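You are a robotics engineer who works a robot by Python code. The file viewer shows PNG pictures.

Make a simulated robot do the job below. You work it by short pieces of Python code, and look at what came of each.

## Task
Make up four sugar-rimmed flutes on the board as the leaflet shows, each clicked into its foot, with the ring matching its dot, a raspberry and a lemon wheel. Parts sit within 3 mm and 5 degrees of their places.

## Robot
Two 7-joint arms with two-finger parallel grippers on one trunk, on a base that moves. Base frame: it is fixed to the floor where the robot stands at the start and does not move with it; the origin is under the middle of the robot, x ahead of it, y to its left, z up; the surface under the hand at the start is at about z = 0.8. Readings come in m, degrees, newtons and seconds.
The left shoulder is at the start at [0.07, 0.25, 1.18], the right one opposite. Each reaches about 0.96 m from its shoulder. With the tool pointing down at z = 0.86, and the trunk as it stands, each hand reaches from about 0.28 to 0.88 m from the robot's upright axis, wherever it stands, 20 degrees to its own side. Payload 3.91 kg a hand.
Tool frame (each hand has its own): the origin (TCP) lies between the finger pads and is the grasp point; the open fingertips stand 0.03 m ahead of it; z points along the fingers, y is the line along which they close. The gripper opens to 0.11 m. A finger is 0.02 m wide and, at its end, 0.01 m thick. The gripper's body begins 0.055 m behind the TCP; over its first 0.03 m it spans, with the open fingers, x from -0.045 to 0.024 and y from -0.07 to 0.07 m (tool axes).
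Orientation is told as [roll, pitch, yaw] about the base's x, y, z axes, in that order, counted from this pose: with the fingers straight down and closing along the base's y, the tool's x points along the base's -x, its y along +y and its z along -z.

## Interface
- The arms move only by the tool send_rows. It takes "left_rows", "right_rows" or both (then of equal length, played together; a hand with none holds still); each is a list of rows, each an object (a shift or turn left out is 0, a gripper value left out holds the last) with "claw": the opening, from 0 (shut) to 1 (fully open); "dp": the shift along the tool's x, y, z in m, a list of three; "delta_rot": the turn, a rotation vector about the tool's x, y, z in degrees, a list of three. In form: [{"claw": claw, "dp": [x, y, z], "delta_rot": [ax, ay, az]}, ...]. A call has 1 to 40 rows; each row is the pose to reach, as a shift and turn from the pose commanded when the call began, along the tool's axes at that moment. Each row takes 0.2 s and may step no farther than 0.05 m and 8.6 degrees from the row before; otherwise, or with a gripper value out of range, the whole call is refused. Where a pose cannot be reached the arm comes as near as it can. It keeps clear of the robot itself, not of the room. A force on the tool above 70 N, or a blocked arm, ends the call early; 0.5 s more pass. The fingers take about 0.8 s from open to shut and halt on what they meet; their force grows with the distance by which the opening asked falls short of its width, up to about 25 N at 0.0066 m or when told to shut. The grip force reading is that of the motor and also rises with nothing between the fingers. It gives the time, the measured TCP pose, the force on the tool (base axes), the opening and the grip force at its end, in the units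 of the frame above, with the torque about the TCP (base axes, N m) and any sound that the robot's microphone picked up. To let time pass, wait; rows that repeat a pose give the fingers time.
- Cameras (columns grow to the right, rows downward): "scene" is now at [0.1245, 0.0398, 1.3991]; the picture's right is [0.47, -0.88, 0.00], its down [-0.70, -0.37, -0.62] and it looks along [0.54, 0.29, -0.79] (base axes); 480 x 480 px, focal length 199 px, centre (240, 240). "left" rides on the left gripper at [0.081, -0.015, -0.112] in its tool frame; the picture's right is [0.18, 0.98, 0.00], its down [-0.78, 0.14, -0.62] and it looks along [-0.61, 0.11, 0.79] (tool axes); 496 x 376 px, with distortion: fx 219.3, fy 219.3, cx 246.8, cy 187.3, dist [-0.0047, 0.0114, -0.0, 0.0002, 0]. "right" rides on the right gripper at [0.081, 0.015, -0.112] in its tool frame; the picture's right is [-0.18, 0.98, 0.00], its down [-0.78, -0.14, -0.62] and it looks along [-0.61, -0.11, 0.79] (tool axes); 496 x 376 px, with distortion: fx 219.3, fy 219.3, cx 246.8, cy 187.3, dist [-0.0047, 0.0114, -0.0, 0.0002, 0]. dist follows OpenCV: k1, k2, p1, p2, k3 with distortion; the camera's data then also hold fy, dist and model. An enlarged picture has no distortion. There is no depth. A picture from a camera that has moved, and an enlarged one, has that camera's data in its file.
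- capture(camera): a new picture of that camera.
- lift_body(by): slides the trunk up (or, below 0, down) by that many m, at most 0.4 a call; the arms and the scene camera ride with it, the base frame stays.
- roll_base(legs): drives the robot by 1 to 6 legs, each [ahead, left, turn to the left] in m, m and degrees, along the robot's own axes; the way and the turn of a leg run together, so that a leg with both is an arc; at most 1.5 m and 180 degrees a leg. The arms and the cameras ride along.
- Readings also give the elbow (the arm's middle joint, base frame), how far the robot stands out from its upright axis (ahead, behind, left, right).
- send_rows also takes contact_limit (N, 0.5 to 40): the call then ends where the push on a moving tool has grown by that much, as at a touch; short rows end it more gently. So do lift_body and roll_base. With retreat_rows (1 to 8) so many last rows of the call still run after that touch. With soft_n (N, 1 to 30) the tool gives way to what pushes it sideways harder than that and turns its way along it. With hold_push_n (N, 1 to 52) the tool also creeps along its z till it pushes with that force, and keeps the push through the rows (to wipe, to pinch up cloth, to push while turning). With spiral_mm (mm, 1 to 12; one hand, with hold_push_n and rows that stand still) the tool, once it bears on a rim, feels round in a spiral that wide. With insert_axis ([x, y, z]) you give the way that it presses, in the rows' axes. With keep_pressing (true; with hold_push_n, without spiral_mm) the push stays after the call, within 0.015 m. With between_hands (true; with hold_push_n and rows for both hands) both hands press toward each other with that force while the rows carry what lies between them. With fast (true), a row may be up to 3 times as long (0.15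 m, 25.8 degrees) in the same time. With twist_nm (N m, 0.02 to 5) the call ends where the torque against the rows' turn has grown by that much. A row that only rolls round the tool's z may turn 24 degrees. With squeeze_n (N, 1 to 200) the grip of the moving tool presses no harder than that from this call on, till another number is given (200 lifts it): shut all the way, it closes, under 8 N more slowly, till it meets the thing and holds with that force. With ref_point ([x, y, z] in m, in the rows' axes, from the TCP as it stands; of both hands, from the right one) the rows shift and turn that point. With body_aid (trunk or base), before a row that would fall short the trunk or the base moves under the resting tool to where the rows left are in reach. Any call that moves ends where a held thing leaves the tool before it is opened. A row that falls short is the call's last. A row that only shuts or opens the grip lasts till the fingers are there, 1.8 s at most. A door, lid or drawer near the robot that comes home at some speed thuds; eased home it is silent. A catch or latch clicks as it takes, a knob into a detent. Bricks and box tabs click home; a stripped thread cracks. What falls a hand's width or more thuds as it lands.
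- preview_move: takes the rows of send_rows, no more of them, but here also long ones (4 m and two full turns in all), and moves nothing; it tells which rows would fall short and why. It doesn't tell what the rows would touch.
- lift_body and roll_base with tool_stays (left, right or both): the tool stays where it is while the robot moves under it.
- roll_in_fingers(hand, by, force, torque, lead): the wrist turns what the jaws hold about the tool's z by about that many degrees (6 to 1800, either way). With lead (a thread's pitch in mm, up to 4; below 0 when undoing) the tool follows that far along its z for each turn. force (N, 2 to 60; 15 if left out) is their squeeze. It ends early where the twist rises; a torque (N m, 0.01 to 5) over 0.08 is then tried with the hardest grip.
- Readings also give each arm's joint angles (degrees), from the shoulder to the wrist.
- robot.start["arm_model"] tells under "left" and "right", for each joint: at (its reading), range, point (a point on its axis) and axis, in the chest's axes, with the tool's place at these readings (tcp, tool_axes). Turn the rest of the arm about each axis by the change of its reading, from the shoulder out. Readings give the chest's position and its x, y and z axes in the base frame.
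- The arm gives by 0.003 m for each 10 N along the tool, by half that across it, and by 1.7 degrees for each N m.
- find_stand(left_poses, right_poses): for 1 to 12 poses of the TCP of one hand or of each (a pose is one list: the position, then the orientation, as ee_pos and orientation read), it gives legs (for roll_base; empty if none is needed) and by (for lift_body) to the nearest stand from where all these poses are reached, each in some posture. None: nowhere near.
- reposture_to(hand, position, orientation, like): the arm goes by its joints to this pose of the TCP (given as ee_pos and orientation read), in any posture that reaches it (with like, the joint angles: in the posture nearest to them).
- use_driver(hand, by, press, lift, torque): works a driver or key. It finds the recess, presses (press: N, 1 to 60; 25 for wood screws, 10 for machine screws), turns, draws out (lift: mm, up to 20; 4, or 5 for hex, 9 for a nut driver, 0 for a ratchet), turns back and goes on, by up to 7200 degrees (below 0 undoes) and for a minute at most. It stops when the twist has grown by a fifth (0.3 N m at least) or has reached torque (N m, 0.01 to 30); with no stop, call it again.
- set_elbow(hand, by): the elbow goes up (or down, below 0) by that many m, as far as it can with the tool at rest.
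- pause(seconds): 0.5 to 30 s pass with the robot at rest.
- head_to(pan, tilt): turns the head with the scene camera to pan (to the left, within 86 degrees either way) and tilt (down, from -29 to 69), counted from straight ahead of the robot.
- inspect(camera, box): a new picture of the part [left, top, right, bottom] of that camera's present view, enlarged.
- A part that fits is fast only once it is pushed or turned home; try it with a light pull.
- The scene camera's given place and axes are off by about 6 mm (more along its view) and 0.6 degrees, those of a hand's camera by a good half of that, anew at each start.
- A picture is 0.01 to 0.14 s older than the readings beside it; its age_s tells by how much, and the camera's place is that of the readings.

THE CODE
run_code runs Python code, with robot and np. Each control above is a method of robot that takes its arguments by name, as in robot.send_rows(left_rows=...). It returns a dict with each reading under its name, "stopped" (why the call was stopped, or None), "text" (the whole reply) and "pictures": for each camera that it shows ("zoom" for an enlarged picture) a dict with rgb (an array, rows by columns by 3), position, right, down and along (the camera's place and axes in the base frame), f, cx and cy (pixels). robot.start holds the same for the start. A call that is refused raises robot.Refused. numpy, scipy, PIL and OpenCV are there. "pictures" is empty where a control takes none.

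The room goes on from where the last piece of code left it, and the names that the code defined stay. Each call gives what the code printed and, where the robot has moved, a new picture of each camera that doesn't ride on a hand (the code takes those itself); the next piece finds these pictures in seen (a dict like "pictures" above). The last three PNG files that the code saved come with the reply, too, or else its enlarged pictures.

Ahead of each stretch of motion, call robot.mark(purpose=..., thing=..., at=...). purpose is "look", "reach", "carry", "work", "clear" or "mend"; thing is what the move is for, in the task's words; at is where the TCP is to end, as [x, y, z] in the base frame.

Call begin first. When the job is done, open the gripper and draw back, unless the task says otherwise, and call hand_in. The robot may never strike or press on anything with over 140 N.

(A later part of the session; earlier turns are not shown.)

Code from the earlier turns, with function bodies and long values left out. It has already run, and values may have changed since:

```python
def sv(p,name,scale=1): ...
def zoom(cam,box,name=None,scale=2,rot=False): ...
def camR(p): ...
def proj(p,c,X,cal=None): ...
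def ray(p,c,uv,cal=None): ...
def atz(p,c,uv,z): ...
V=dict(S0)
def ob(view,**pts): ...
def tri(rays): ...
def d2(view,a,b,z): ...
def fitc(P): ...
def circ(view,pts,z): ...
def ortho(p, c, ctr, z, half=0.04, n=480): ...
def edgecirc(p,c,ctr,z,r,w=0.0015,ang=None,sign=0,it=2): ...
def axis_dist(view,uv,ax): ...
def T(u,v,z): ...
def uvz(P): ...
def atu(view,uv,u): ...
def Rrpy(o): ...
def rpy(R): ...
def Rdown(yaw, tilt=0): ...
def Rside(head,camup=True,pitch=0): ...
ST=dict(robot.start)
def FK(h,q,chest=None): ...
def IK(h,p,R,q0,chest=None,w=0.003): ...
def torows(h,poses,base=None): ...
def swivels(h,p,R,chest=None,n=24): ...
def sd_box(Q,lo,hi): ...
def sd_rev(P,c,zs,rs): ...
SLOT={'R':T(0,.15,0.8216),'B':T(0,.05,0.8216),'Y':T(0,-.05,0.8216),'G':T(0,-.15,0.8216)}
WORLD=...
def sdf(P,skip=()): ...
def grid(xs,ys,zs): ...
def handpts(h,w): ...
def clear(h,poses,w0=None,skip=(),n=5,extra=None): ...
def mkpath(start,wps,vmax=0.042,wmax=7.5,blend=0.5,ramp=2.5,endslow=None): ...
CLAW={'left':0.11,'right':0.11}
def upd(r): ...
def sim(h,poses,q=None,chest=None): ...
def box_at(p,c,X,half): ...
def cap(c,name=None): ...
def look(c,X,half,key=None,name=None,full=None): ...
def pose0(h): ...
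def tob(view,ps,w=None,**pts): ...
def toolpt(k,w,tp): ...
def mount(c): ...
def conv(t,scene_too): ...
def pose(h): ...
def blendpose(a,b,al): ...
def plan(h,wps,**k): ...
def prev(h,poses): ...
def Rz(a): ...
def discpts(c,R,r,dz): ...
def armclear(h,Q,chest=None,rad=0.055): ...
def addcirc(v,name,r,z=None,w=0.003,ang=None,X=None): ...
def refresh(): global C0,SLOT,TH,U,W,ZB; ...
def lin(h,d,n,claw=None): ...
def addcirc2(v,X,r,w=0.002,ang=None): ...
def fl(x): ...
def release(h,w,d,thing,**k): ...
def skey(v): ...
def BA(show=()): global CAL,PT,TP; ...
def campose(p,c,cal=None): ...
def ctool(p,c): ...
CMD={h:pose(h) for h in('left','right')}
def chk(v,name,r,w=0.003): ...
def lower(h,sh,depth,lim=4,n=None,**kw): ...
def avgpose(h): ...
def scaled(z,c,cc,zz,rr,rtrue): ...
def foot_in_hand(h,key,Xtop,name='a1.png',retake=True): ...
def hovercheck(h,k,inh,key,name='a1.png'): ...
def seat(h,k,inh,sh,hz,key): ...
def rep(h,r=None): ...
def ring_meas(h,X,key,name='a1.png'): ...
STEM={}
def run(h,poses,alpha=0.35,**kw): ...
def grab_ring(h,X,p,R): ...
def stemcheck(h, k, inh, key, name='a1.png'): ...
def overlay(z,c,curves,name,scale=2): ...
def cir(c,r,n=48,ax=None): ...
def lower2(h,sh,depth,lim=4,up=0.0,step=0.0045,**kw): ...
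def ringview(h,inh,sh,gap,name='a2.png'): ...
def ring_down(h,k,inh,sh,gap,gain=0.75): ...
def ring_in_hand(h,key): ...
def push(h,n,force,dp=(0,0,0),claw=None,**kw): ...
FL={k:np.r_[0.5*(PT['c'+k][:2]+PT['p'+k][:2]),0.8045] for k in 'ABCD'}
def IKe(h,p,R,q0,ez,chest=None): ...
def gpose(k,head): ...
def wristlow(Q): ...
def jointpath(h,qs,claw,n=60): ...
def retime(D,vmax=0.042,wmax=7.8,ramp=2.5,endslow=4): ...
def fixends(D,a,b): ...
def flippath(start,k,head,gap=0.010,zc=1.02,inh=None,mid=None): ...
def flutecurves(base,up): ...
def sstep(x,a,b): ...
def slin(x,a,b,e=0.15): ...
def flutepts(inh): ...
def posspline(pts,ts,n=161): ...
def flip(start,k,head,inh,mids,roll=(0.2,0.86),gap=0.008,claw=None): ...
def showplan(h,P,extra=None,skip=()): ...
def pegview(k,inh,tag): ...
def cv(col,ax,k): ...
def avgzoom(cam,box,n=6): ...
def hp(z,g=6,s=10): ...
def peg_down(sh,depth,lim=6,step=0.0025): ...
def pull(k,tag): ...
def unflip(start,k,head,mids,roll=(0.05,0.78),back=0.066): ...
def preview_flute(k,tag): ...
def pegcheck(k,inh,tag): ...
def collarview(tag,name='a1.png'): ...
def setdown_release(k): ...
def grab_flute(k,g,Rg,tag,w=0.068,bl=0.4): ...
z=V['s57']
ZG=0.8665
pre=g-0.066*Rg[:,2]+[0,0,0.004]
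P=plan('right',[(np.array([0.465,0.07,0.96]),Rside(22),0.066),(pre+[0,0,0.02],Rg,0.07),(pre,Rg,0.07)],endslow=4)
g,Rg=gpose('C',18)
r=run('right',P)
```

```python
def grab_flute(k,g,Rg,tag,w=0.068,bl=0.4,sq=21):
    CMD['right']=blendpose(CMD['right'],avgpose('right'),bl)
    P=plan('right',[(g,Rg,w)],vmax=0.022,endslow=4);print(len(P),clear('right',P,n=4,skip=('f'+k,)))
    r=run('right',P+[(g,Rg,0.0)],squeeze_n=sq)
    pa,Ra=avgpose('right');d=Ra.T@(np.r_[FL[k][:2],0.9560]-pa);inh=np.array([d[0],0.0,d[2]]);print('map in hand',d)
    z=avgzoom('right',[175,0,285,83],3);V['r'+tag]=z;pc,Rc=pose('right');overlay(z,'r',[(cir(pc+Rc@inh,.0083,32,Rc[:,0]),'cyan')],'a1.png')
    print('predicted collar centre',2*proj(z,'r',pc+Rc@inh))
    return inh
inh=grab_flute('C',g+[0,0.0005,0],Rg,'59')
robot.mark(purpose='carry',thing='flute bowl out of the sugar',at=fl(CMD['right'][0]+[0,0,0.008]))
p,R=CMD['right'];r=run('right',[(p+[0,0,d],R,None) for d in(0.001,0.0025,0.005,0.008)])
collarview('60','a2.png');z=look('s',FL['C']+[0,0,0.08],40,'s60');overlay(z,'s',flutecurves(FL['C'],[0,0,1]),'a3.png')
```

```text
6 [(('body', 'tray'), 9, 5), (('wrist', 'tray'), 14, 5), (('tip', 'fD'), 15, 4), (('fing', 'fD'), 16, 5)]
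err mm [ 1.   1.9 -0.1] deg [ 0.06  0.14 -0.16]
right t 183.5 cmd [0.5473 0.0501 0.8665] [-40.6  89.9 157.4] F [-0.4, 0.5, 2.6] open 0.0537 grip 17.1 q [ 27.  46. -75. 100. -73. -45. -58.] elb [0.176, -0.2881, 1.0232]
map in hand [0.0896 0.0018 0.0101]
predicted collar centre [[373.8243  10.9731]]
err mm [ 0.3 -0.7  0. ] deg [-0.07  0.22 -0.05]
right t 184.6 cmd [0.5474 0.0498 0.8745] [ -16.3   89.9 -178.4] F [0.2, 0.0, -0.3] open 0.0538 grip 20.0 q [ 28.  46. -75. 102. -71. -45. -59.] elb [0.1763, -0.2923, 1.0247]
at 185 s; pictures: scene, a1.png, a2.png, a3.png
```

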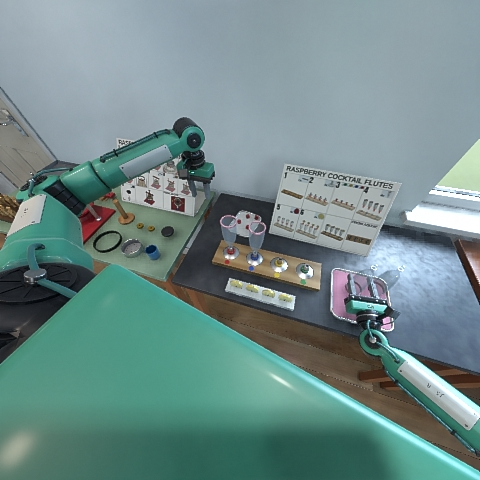

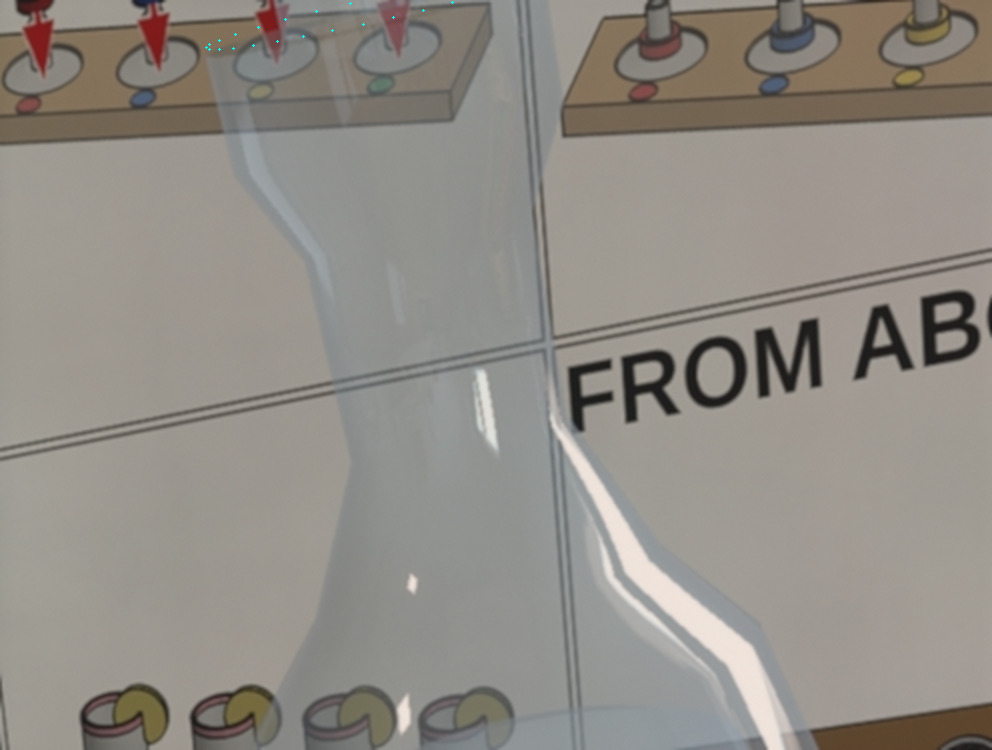

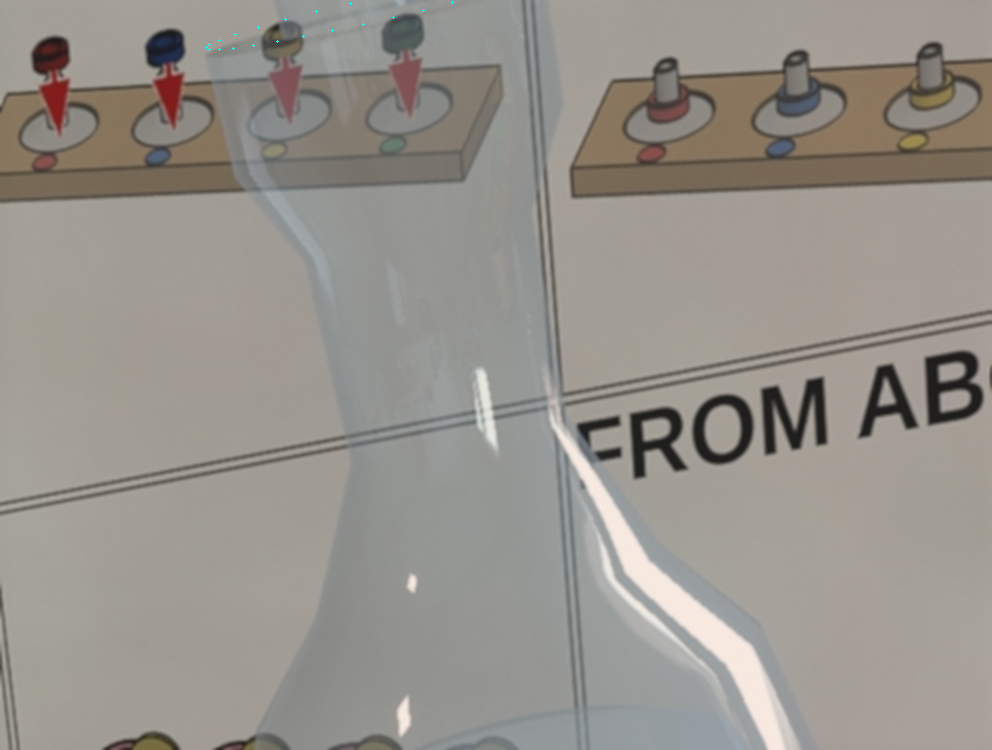

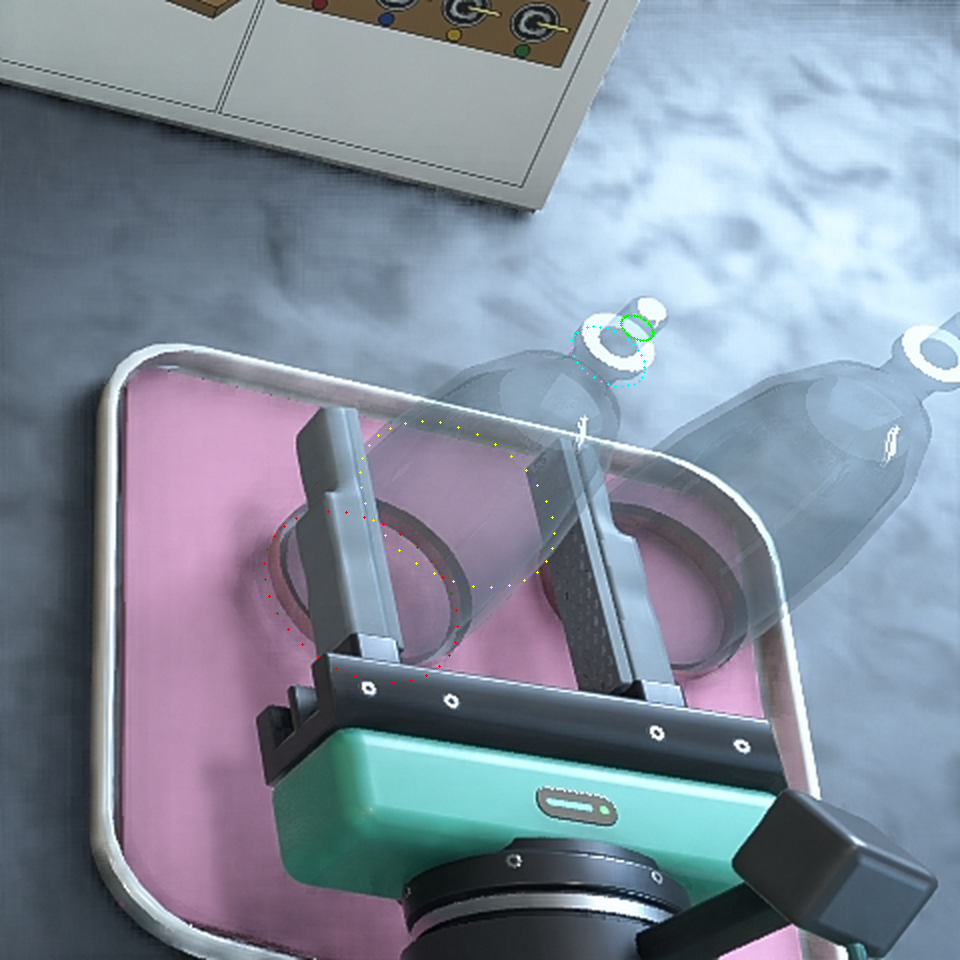

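```python
inh=np.array([0.0892,0.0,0.0105]);del WORLD['fC']
P,end,Rp=flip(CMD['right'],'Y',65,inh,[(0.25,(0.515,0.115,0.995)),(0.55,(0.495,0.215,1.035)),(0.78,(0.51,0.295,1.035))])
Q=showplan('right',P,flutepts(inh),skip=('tray','table'))
assert 'every row' in prev('right',P)
robot.mark(purpose='carry',thing='flute bowl to the foot at the yellow dot',at=fl(end-[0,0,0.0224]))
r=run('right',P);KK='Y'
off=pegcheck('Y',inh,'61')
pa,Ra=avgpose('right');col=pa+Ra@inh;z=look('s',STEM['Y']+[0,0,0.01],10);overlay(z,'s',cv(col,Ra[:,0],'Y'),'a3.png')
```

```text
30 rows [(('held', 'sY'), 8, 29), (('fing', 'fD'), 23, 0), (('tip', 'fD'), 23, 0), (('cam', 'w3'), 30, 29), (('held', 'fD'), 31, 0), (('held', 'ringY'), 33, 29)]
[[ 28.  47. -74. 103. -69. -45. -61.]
 [ 34.  48. -73. 121. -50. -40. -69.]
 [ 30.  45. -65. 122. -40. -24. -42.]
 [ 32.  42. -62. 119. -20. -11. -22.]
 [ 39.  38. -68. 113.   2.  -5.  -2.]
 [ 41.  32. -69. 109.  23.  -5.  17.]] [ 38.  27. -71.  99.  25.   1.  19.] elbow [ 0.27 -0.18  0.99] 0.0 (np.float64(0.054), 'table', 0) every row is in reach
err mm [-1.  -0.2 -0.2] deg [-0.23 -0.18 -0.16]
right t 191.2 cmd [0.519  0.3207 0.9731] [-142.7  -89.9 -152.4] F [-0.3, 0.2, 0.3] open 0.0538 grip 20.4 q [ 37.  27. -70. 100.  25.   1.  19.] elb [0.2617, -0.1828, 0.9949]
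tip-stem mm [-0.6 -0.6  7.8] axis [ 0.0034 -0.0019 -1.    ] camera [0.2 0.4 0.5]
rim fit - collar mm [1.  1.8] (np.float64(0.026553653905484174), np.float64(0.0011698398205562443), 38)
at 191 s; pictures: scene, a1.png, a2.png, a3.png
```

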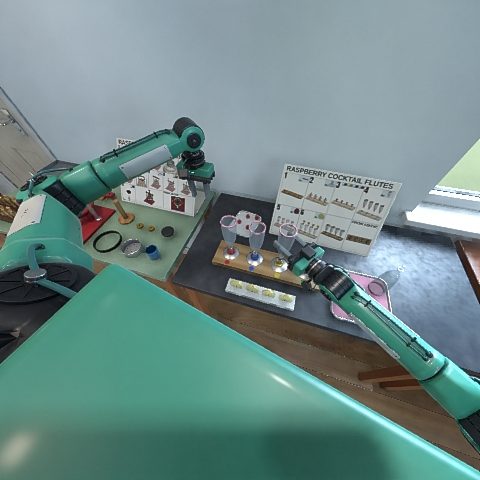

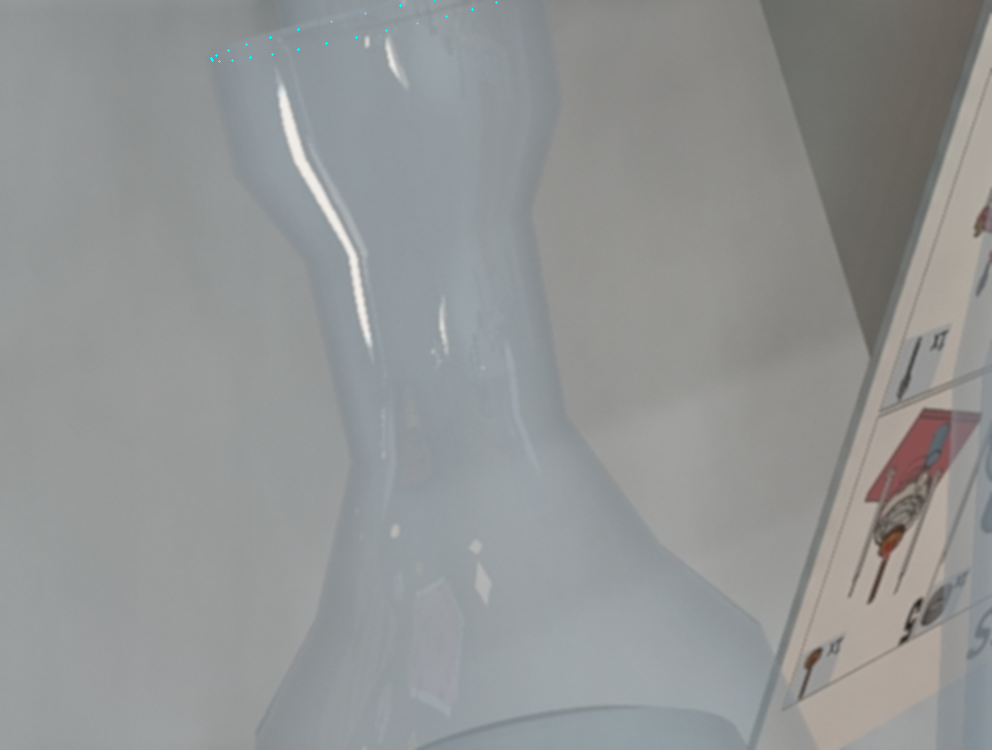

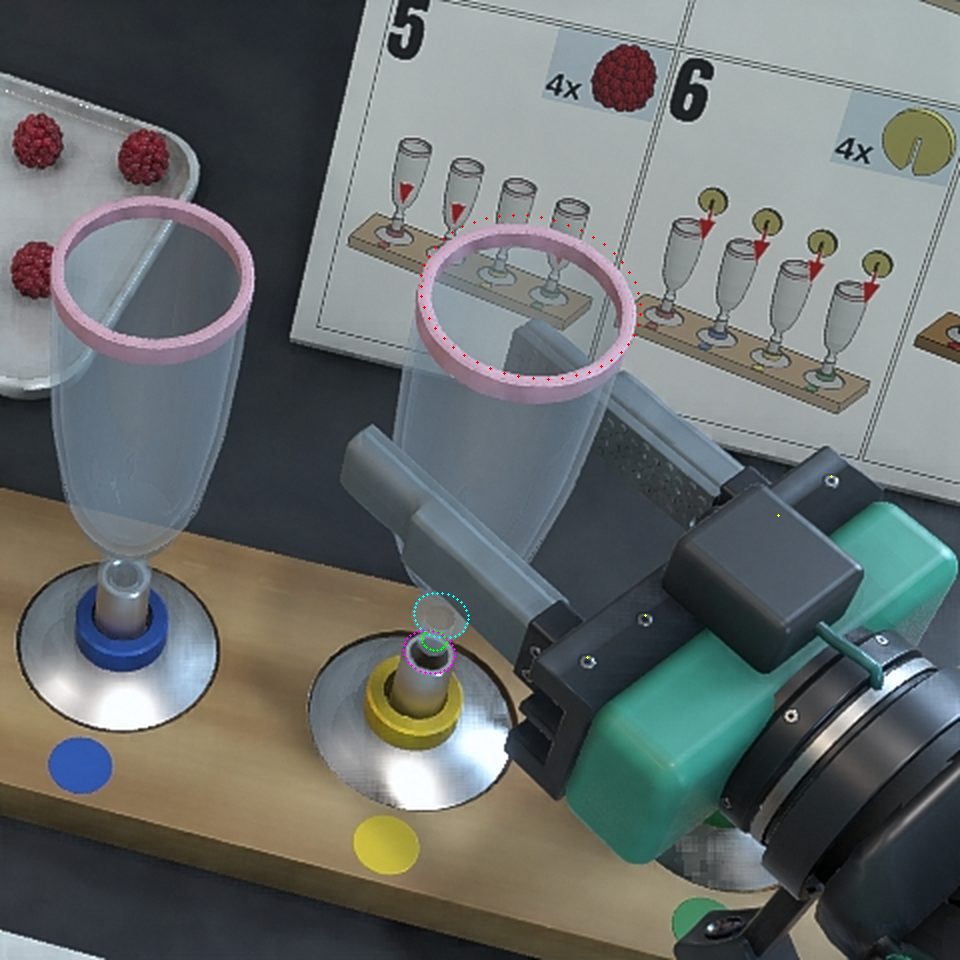

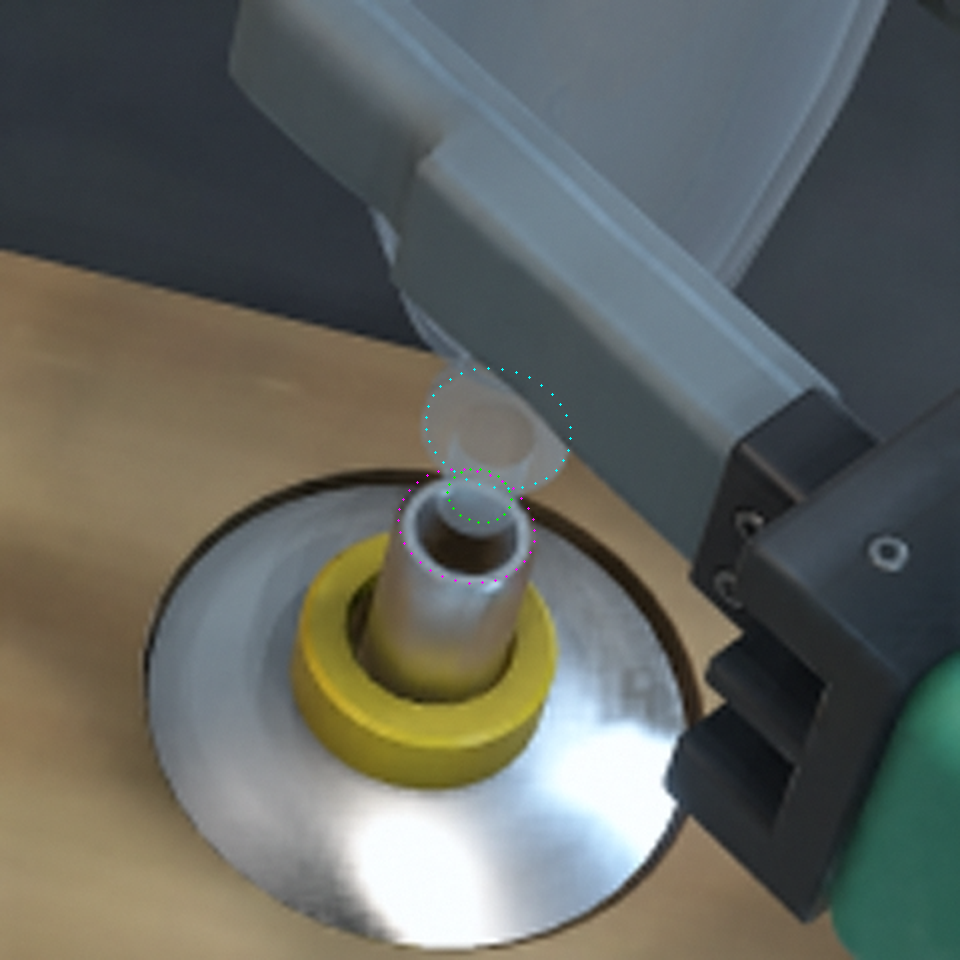

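```python
def pull(k,tag):
    robot.mark(purpose='work',thing='flute bowl, light pull to try the click',at=fl(CMD['right'][0]+[0,0,0.003]))
    z0=avgpose('right')[0][2];d=0.0032+0.0003*max(0,ST['right_wrist_force'][2])
    r=run('right',lin('right',[0,0,d],3),alpha=0.1);print('rose mm',round((avgpose('right')[0][2]-z0)*1000,1))
    collarview(tag,'a2.png');look('s',SLOT[k],18,'s'+tag,'a3.png')
robot.mark(purpose='work',thing='flute bowl into its foot',at=fl(CMD['right'][0]-[0,0,0.021]))
r=peg_down([0.0003,0.0003],0.0227)
look('s',SLOT['Y'],18,'s62','a1.png')
if 'heard' in r and not r['stopped']: pull('Y','63')
```

```text
err mm [1.  0.9 0. ] deg [-0.09 -0.18 -0.1 ]
right t 194.1 cmd [0.5196 0.3213 0.9532] [-119.6  -89.9 -175.5] F [-0.1, -0.7, 1.5] open 0.0538 grip 20.0 q [ 36.  27. -71.  98.  24.   3.  18.] elb [0.2593, -0.1764, 0.9884]
STOPPED stopped in row 10 (right hand): the force on the tool changed by as much as was asked; the commanded pose now lies on the row's line, as far along as the tool got
   heard : snap
collar over stem mm [1.3 0.8 2.4]
at 194 s; pictures: scene, a1.png
```

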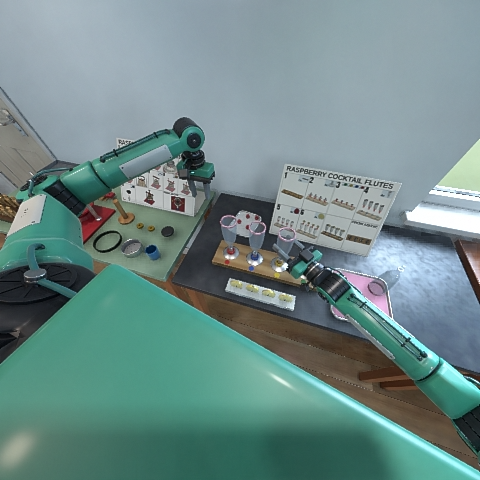

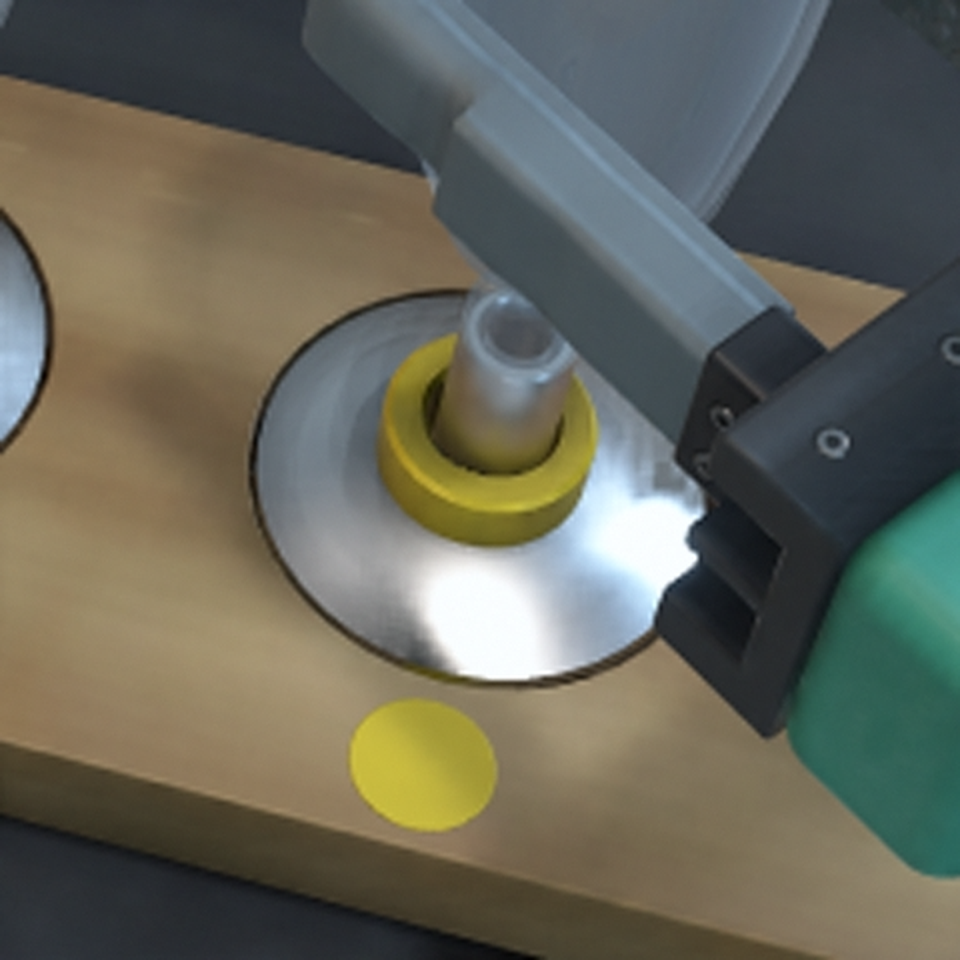

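```python
collarview('62b','a1.png');pull('Y','63')
```

```text
err mm [ 0.6 -0.6 -2.2] deg [-0.03  0.18 -0.01]
right t 195.0 cmd [0.5197 0.3212 0.9566] [-118.7  -89.9 -176.4] F [-0.6, -0.6, -2.1] open 0.0538 grip 20.1 q [ 37.  27. -71.  98.  24.   3.  18.] elb [0.2616, -0.1772, 0.9889]
rose mm 1.4
at 195 s; pictures: scene, a1.png, a2.png, a3.png
```

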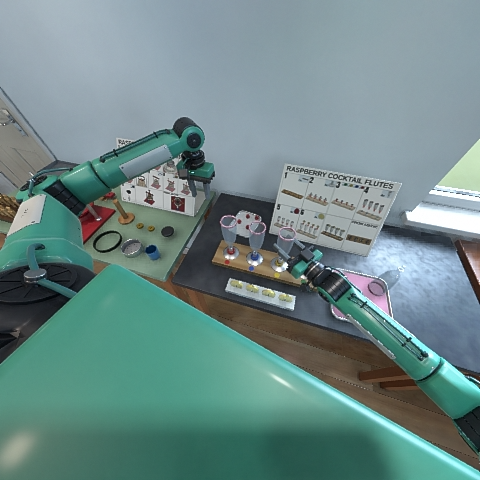

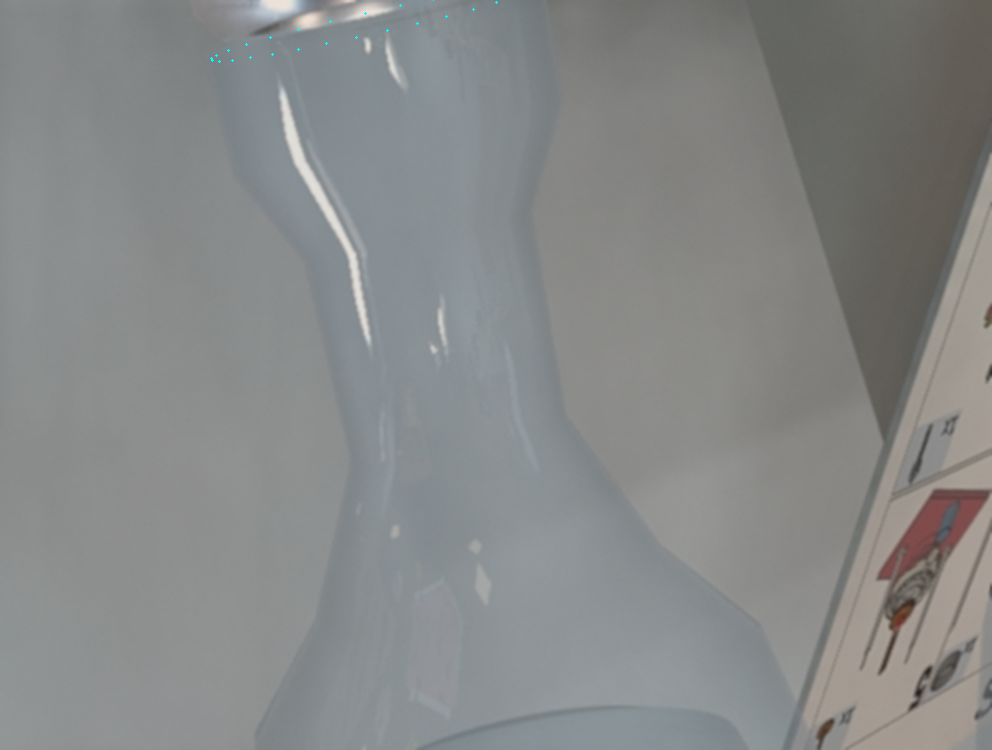

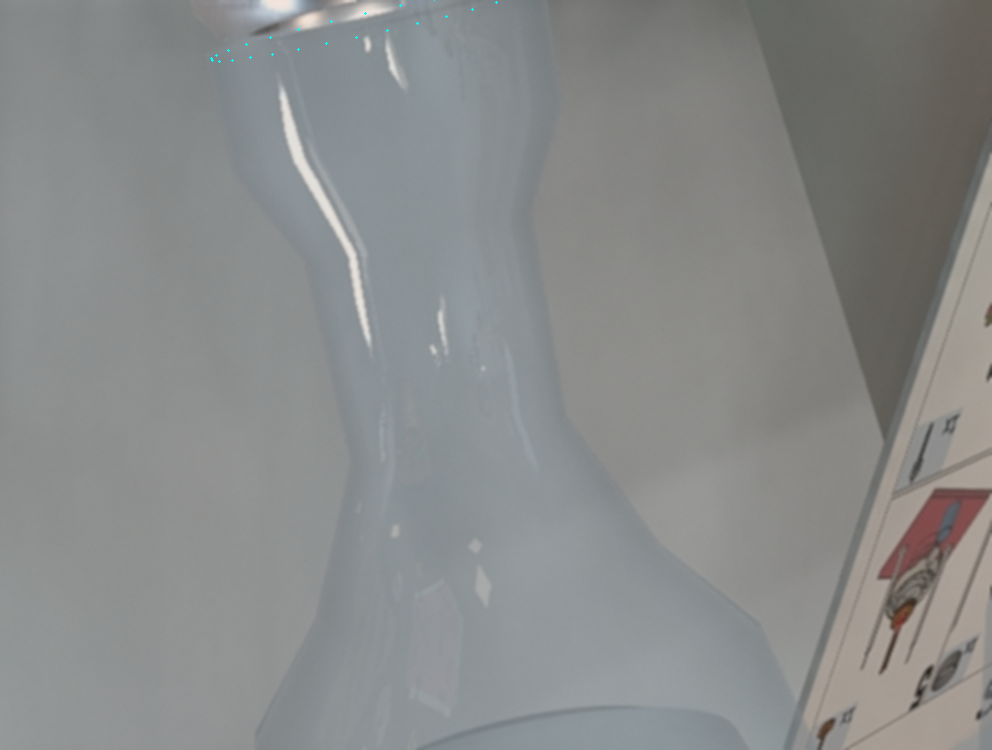

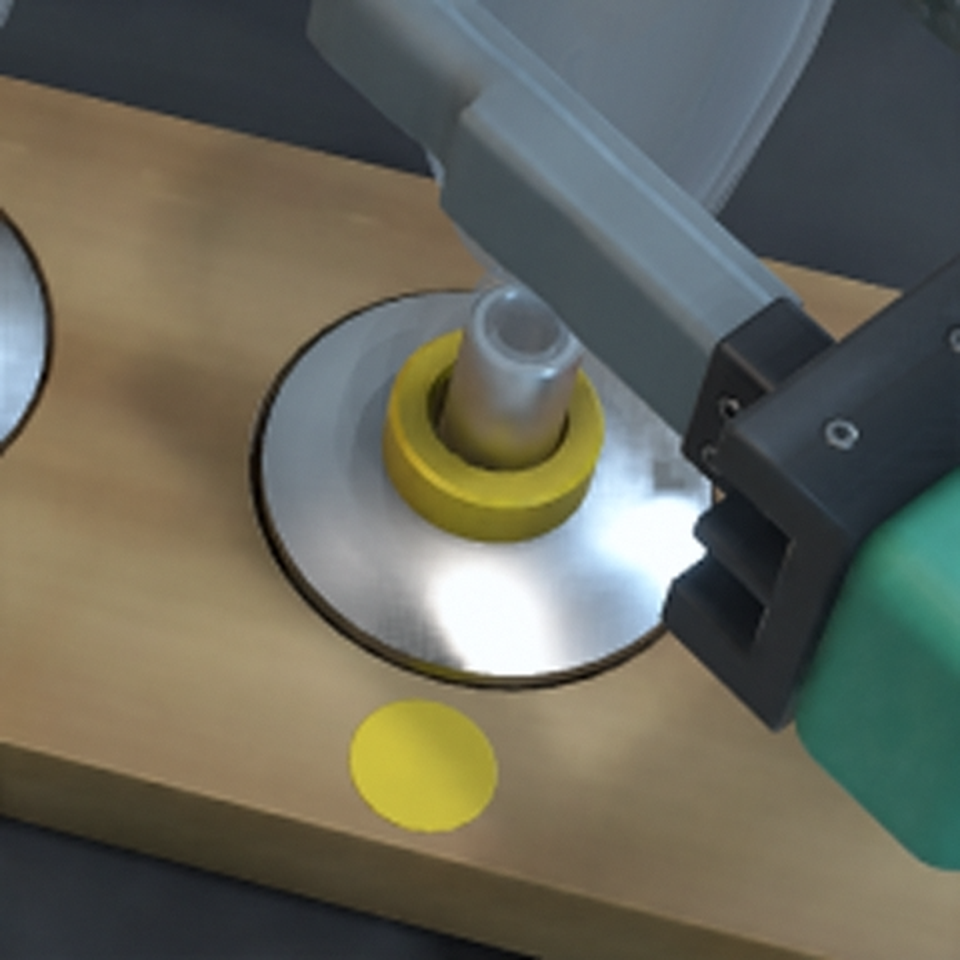

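```python
r=setdown_release('Y')
print(r['text'][:600])
z=look('s',STEM['Y']+[0,0,0.05],70,'sYd','a1.png')
print(FL['D'],WORLD['fD'],CMD['right'])
```

```text
err mm [0.4 0.2 0. ] deg [-0.06 -0.07 -0.11]
right t 196.4 cmd [0.5198 0.3213 0.9531] [-110.1  -89.8  175. ] F [-0.1, -0.2, 0.5] open 0.0538 grip 20.2 q [ 36.  27. -71.  98.  24.   3.  18.] elb [0.2617, -0.1774, 0.9876]
STOPPED stopped in row 5 (right hand): the force on the tool changed by as much as was asked; the commanded pose now lies on the row's line, as far along as the tool got
collar over stem mm [1.1 0.4 2.4]
[(('tip', 'FY'), 9, 2), (('fing', 'FY'), 11, 0), (('cam', 'board'), 27, 0), (('cam', 'w3'), 28, 0)]
err mm [-0.9 -1.   1.1] deg [-0.03  0.16 -0.02]
right t 198.1 cmd [0.4961 0.2711 1.0135] [-100.4  -89.9  165.2] F [-0.2, 0.4, -0.4] open 0.0734 grip 0.1 q [ 37.  36. -68. 111.  26.  -2.  20.] elb [0.2433, -0.2304, 1.0155]
time_s: 198.1
left_ee_pos: [0.5303, 0.6649, 1.059]
left_orientation: [0.0, 0.1, 9.9]
left_wrist_force: [-0.8, 0.0, -0.1]
left_ft_torque: [0.02, -0.04, -0.02]
left_opening: 0.0419
left_grip_force: 0.1
left_joint angles: [57.4, 64.7, -52.1, 101.9, 78.4, -100.2, 42.0]
left_elbow: [0.2052, 0.8429, 1.1879]
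right_ee_pos: [0.495, 0.271, 1.0146]
right_orientation: [-49.7, -90.0, 114.6]
right_wrist_force: [-0.2, 0.4, -0.4]
right_ft_torque: [0.0, -0.05, -0.03]
right_opening: 0.0734
right_grip_force: 0.1
right_joint angles: [37.1, 35.8, -68.2, 111.1, 26.4, -2.3, 20.5]
right_elbow: [0.2433, -0.2304, 1.015
[ 0.599  -0.0237  0.8045] ('inv', array([ 0.5985, -0.0233])) (array([0.4961, 0.2711, 1.0135]), array([[ 0.0017, -0.9053,  0.4248],
       [-0.0004,  0.4248,  0.9053],
       [-1.    , -0.0017,  0.0003]]))
at 198 s; pictures: scene, a1.png
```

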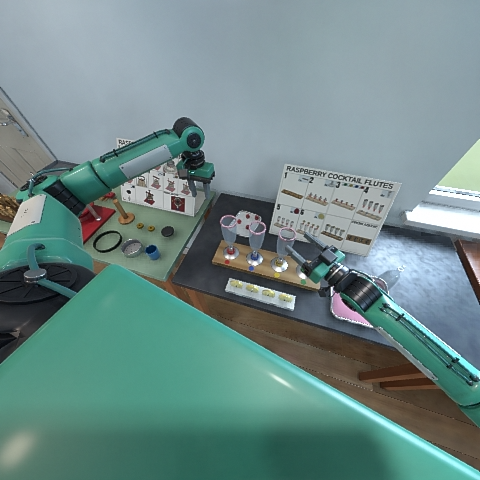

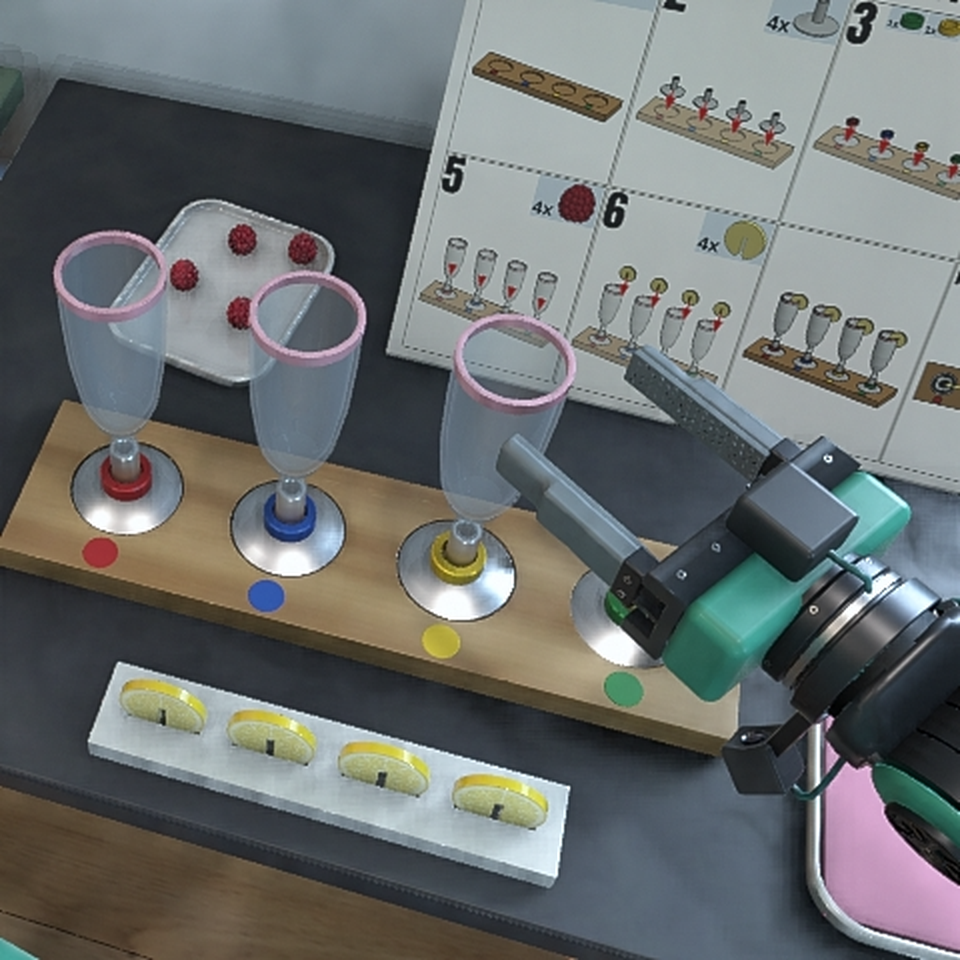

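```python
print(FL, ZG)
for head in (22,27,32):
    P,g,Rg=unflip(CMD['right'],'D',head,[(0.3,(0.485,0.16,1.035)),(0.6,(0.51,0.03,0.995))])
    print('head',head,g)
    Q=showplan('right',P)
```

```text
{'A': array([0.4612, 0.0692, 0.8045]), 'B': array([ 0.489 , -0.0088,  0.8045]), 'C': array([0.5583, 0.0526, 0.8045]), 'D': array([ 0.599 , -0.0237,  0.8045])} 0.8665
head 22 [ 0.5879 -0.0282  0.8665]
27 rows [(('body', 'tray'), 8, 26), (('body', 'table'), 22, 26), (('tip', 'fD'), 27, 21), (('wrist', 'table'), 27, 26), (('tip', 'FY'), 35, 0), (('tip', 'tray'), 43, 26)]
[[  38.   38.  -69.  112.   27.   -1.   21.]
 [  34.   48.  -64.  118.    8.    0.    2.]
 [  21.   51.  -51.  121.  -13.   -2.  -19.]
 [   8.   51.  -37.  120.  -36.   -3.  -39.]
 [  -0.   48.  -29.  117.  -59.   -7.  -59.]
 [   1.   49.  -38.  101. -105.  -22.  -33.]] [   2.   49.  -40.   99. -107.  -23.  -31.] elbow [ 0.06 -0.31  1.01] 0.0004 (np.float64(0.059), 'table', 26) every row is in reach
head 27 [ 0.5883 -0.0291  0.8665]
27 rows [(('body', 'tray'), 8, 26), (('body', 'table'), 22, 26), (('tip', 'fD'), 24, 22), (('wrist', 'table'), 25, 26), (('tip', 'FY'), 35, 0), (('tip', 'tray'), 43, 26)]
[[ 38.  38. -69. 112.  27.  -1.  21.]
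 [ 34.  48. -64. 118.   9.   1.   2.]
 [ 23.  52. -52. 120. -12.   0. -19.]
 [  9.  51. -37. 119. -34.   0. -41.]
 [ -2.  47. -25. 116. -56.   1. -63.]
 [-10.  23.  -2.  99. -61.  22. -97.]] [-10.  22.  -1.  97. -61.  24. -99.] elbow [-0.01 -0.16  0.91] 0.0001 (np.float64(0.055), 'table', 26) every row is in reach
head 32 [ 0.5888 -0.03    0.8665]
27 rows [(('body', 'tray'), 8, 26), (('tip', 'fD'), 22, 22), (('body', 'table'), 22, 26), (('wrist', 'table'), 23, 26), (('tip', 'FY'), 35, 0), (('fing', 'fD'), 43, 21)]
[[  38.   38.  -69.  112.   27.   -1.   21.]
 [  35.   48.  -65.  118.    9.    1.    3.]
 [  24.   52.  -53.  120.  -11.    2.  -19.]
 [  10.   52.  -37.  118.  -32.    4.  -42.]
 [  -2.   46.  -23.  114.  -51.    7.  -67.]
 [  -8.   27.   -4.   97.  -55.   26. -100.]] [  -8.   26.   -3.   95.  -55.   28. -102.] elbow [ 0.01 -0.19  0.92] 0.0001 (np.float64(0.05), 'table', 26) every row is in reach
at 198 s; pictures: scene
```

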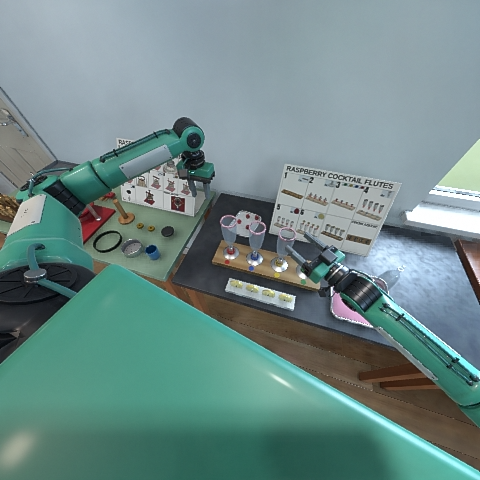

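```python
P,g,Rg=unflip(CMD['right'],'D',28,[(0.3,(0.485,0.16,1.035)),(0.6,(0.508,0.025,0.995))])
n=len(P)
P=[(p+[0,0,0.0035*float(sstep(i/(n-1),0.6,1.0))],R,c) for i,(p,R,c) in enumerate(P)]
Q=showplan('right',P)
robot.mark(purpose='reach',thing='fourth sugar-rimmed flute bowl',at=fl(g))
r=run('right',P)
preview_flute('D','D0')
```

```text
27 rows [(('body', 'tray'), 12, 26), (('body', 'table'), 25, 26), (('tip', 'fD'), 26, 21), (('wrist', 'table'), 28, 26), (('tip', 'FY'), 35, 0), (('tip', 'tray'), 47, 26)]
[[ 38.  38. -69. 112.  27.  -1.  21.]
 [ 34.  48. -64. 118.   9.   1.   2.]
 [ 23.  52. -52. 120. -12.   0. -19.]
 [  8.  52. -36. 119. -33.   2. -41.]
 [ -2.  47. -23. 116. -54.   3. -64.]
 [-10.  25.  -3.  99. -60.  22. -97.]] [-10.  23.  -2.  97. -59.  24. -99.] elbow [-0.01 -0.17  0.91] 0.0001 (np.float64(0.057), 'table', 26) every row is in reach
err mm [ 1.3  1.9 -2.9] deg [ 0.14 -0.1   0.23]
right t 204.0 cmd [ 0.5306 -0.0597  0.869 ] [-153.    89.9   55. ] F [0.2, -0.3, -0.4] open 0.0705 grip 0.1 q [-10.  22.  -1.  97. -60.  26. -99.] elb [-0.0063, -0.1606, 0.9128]
rim fit (array([ 0.5983, -0.0232]), np.float64(0.02904044708527507), np.float64(0.0008105563746491617), 70) FL [ 0.599  -0.0237  0.8045] in tool by camera [-0.0025  0.0007  0.0754] by map [-0.0008  0.0013  0.0759]
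at 204 s; pictures: scene, a1.png
```

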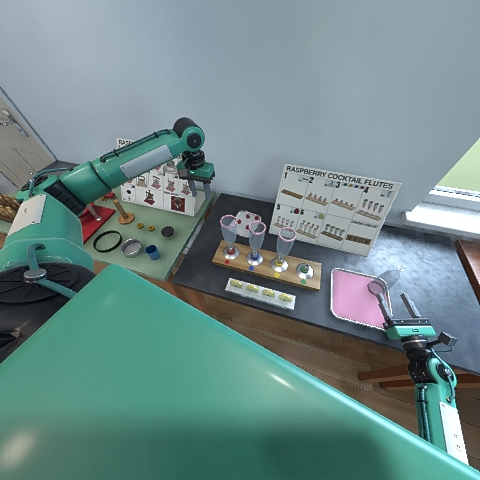

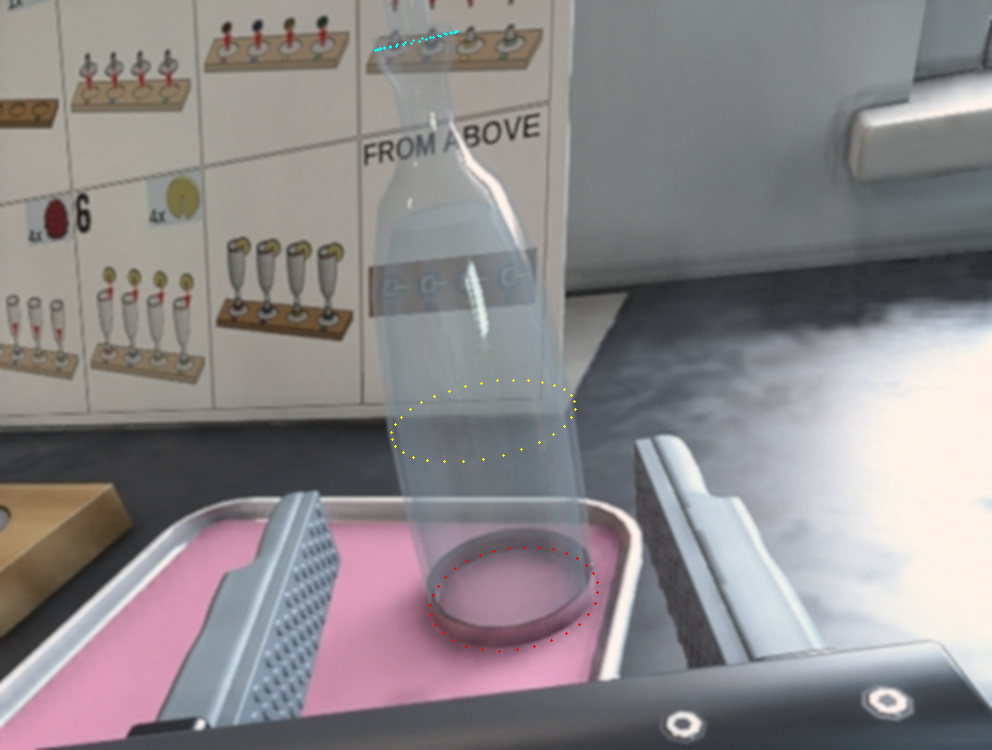

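```python
inh=grab_flute('D',g,Rg,'D1')
print(inh, ST['right_opening'])
```

```text
6 [(('body', 'tray'), 9, 5), (('wrist', 'tray'), 9, 5), (('wrist', 'table'), 16, 5), (('body', 'table'), 22, 5)]
err mm [0.3 0.4 1. ] deg [-0.04  0.03 -0.07]
right t 206.2 cmd [ 0.5885 -0.0292  0.8669] [  30.7   90.  -121.3] F [0.1, -0.2, 1.3] open 0.0518 grip 15.7 q [ -1.  20.  -7.  91. -64.  22. -97.] elb [0.0489, -0.1498, 0.9011]
map in hand [0.0885 0.0002 0.0115]
predicted collar centre [[382.8471  41.69  ]]
[0.0885 0.     0.0115] 0.0518
at 206 s; pictures: scene, a1.png
```

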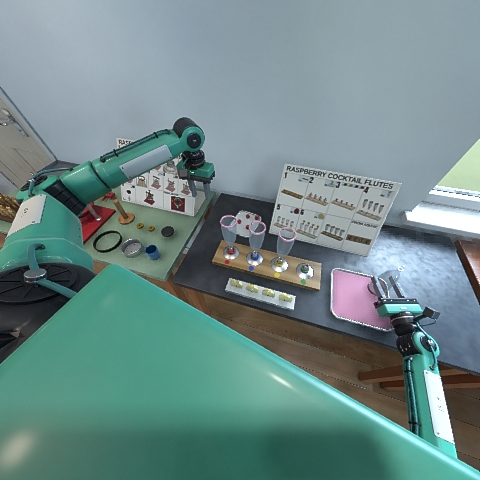

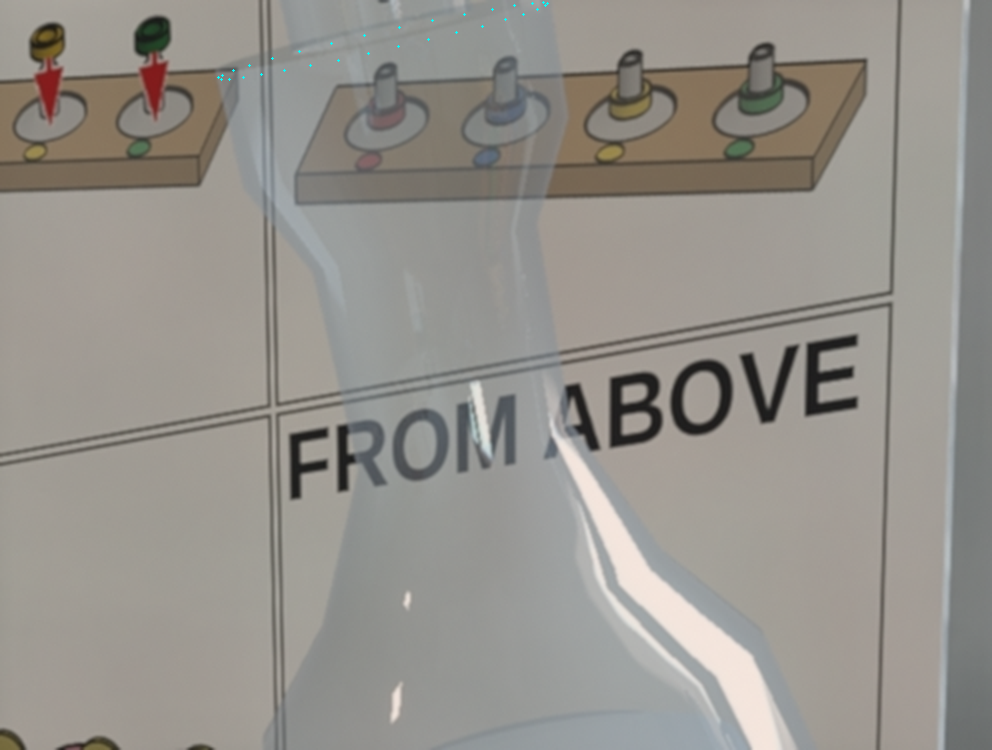

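```python
p,R=CMD['right']
robot.mark(purpose='carry',thing='fourth flute bowl to the green foot',at=fl(STEM['G']+[0,0,0.11]))
r=run('right',[(p+[0,0,d],R,None) for d in(0.0005,0.002,0.0045,0.008)])
collarview('D2')
```

```text
err mm [ 0.6 -0.6 -0.7] deg [-0.02  0.13 -0.06]
right t 207.5 cmd [ 0.5887 -0.0294  0.8746] [  -6.5   89.9 -158.6] F [-0.6, -0.8, -0.8] open 0.0517 grip 19.5 q [ -1.  22.  -8.  92. -64.  20. -95.] elb [0.0474, -0.1581, 0.9059]
at 207 s; pictures: scene, a1.png
```

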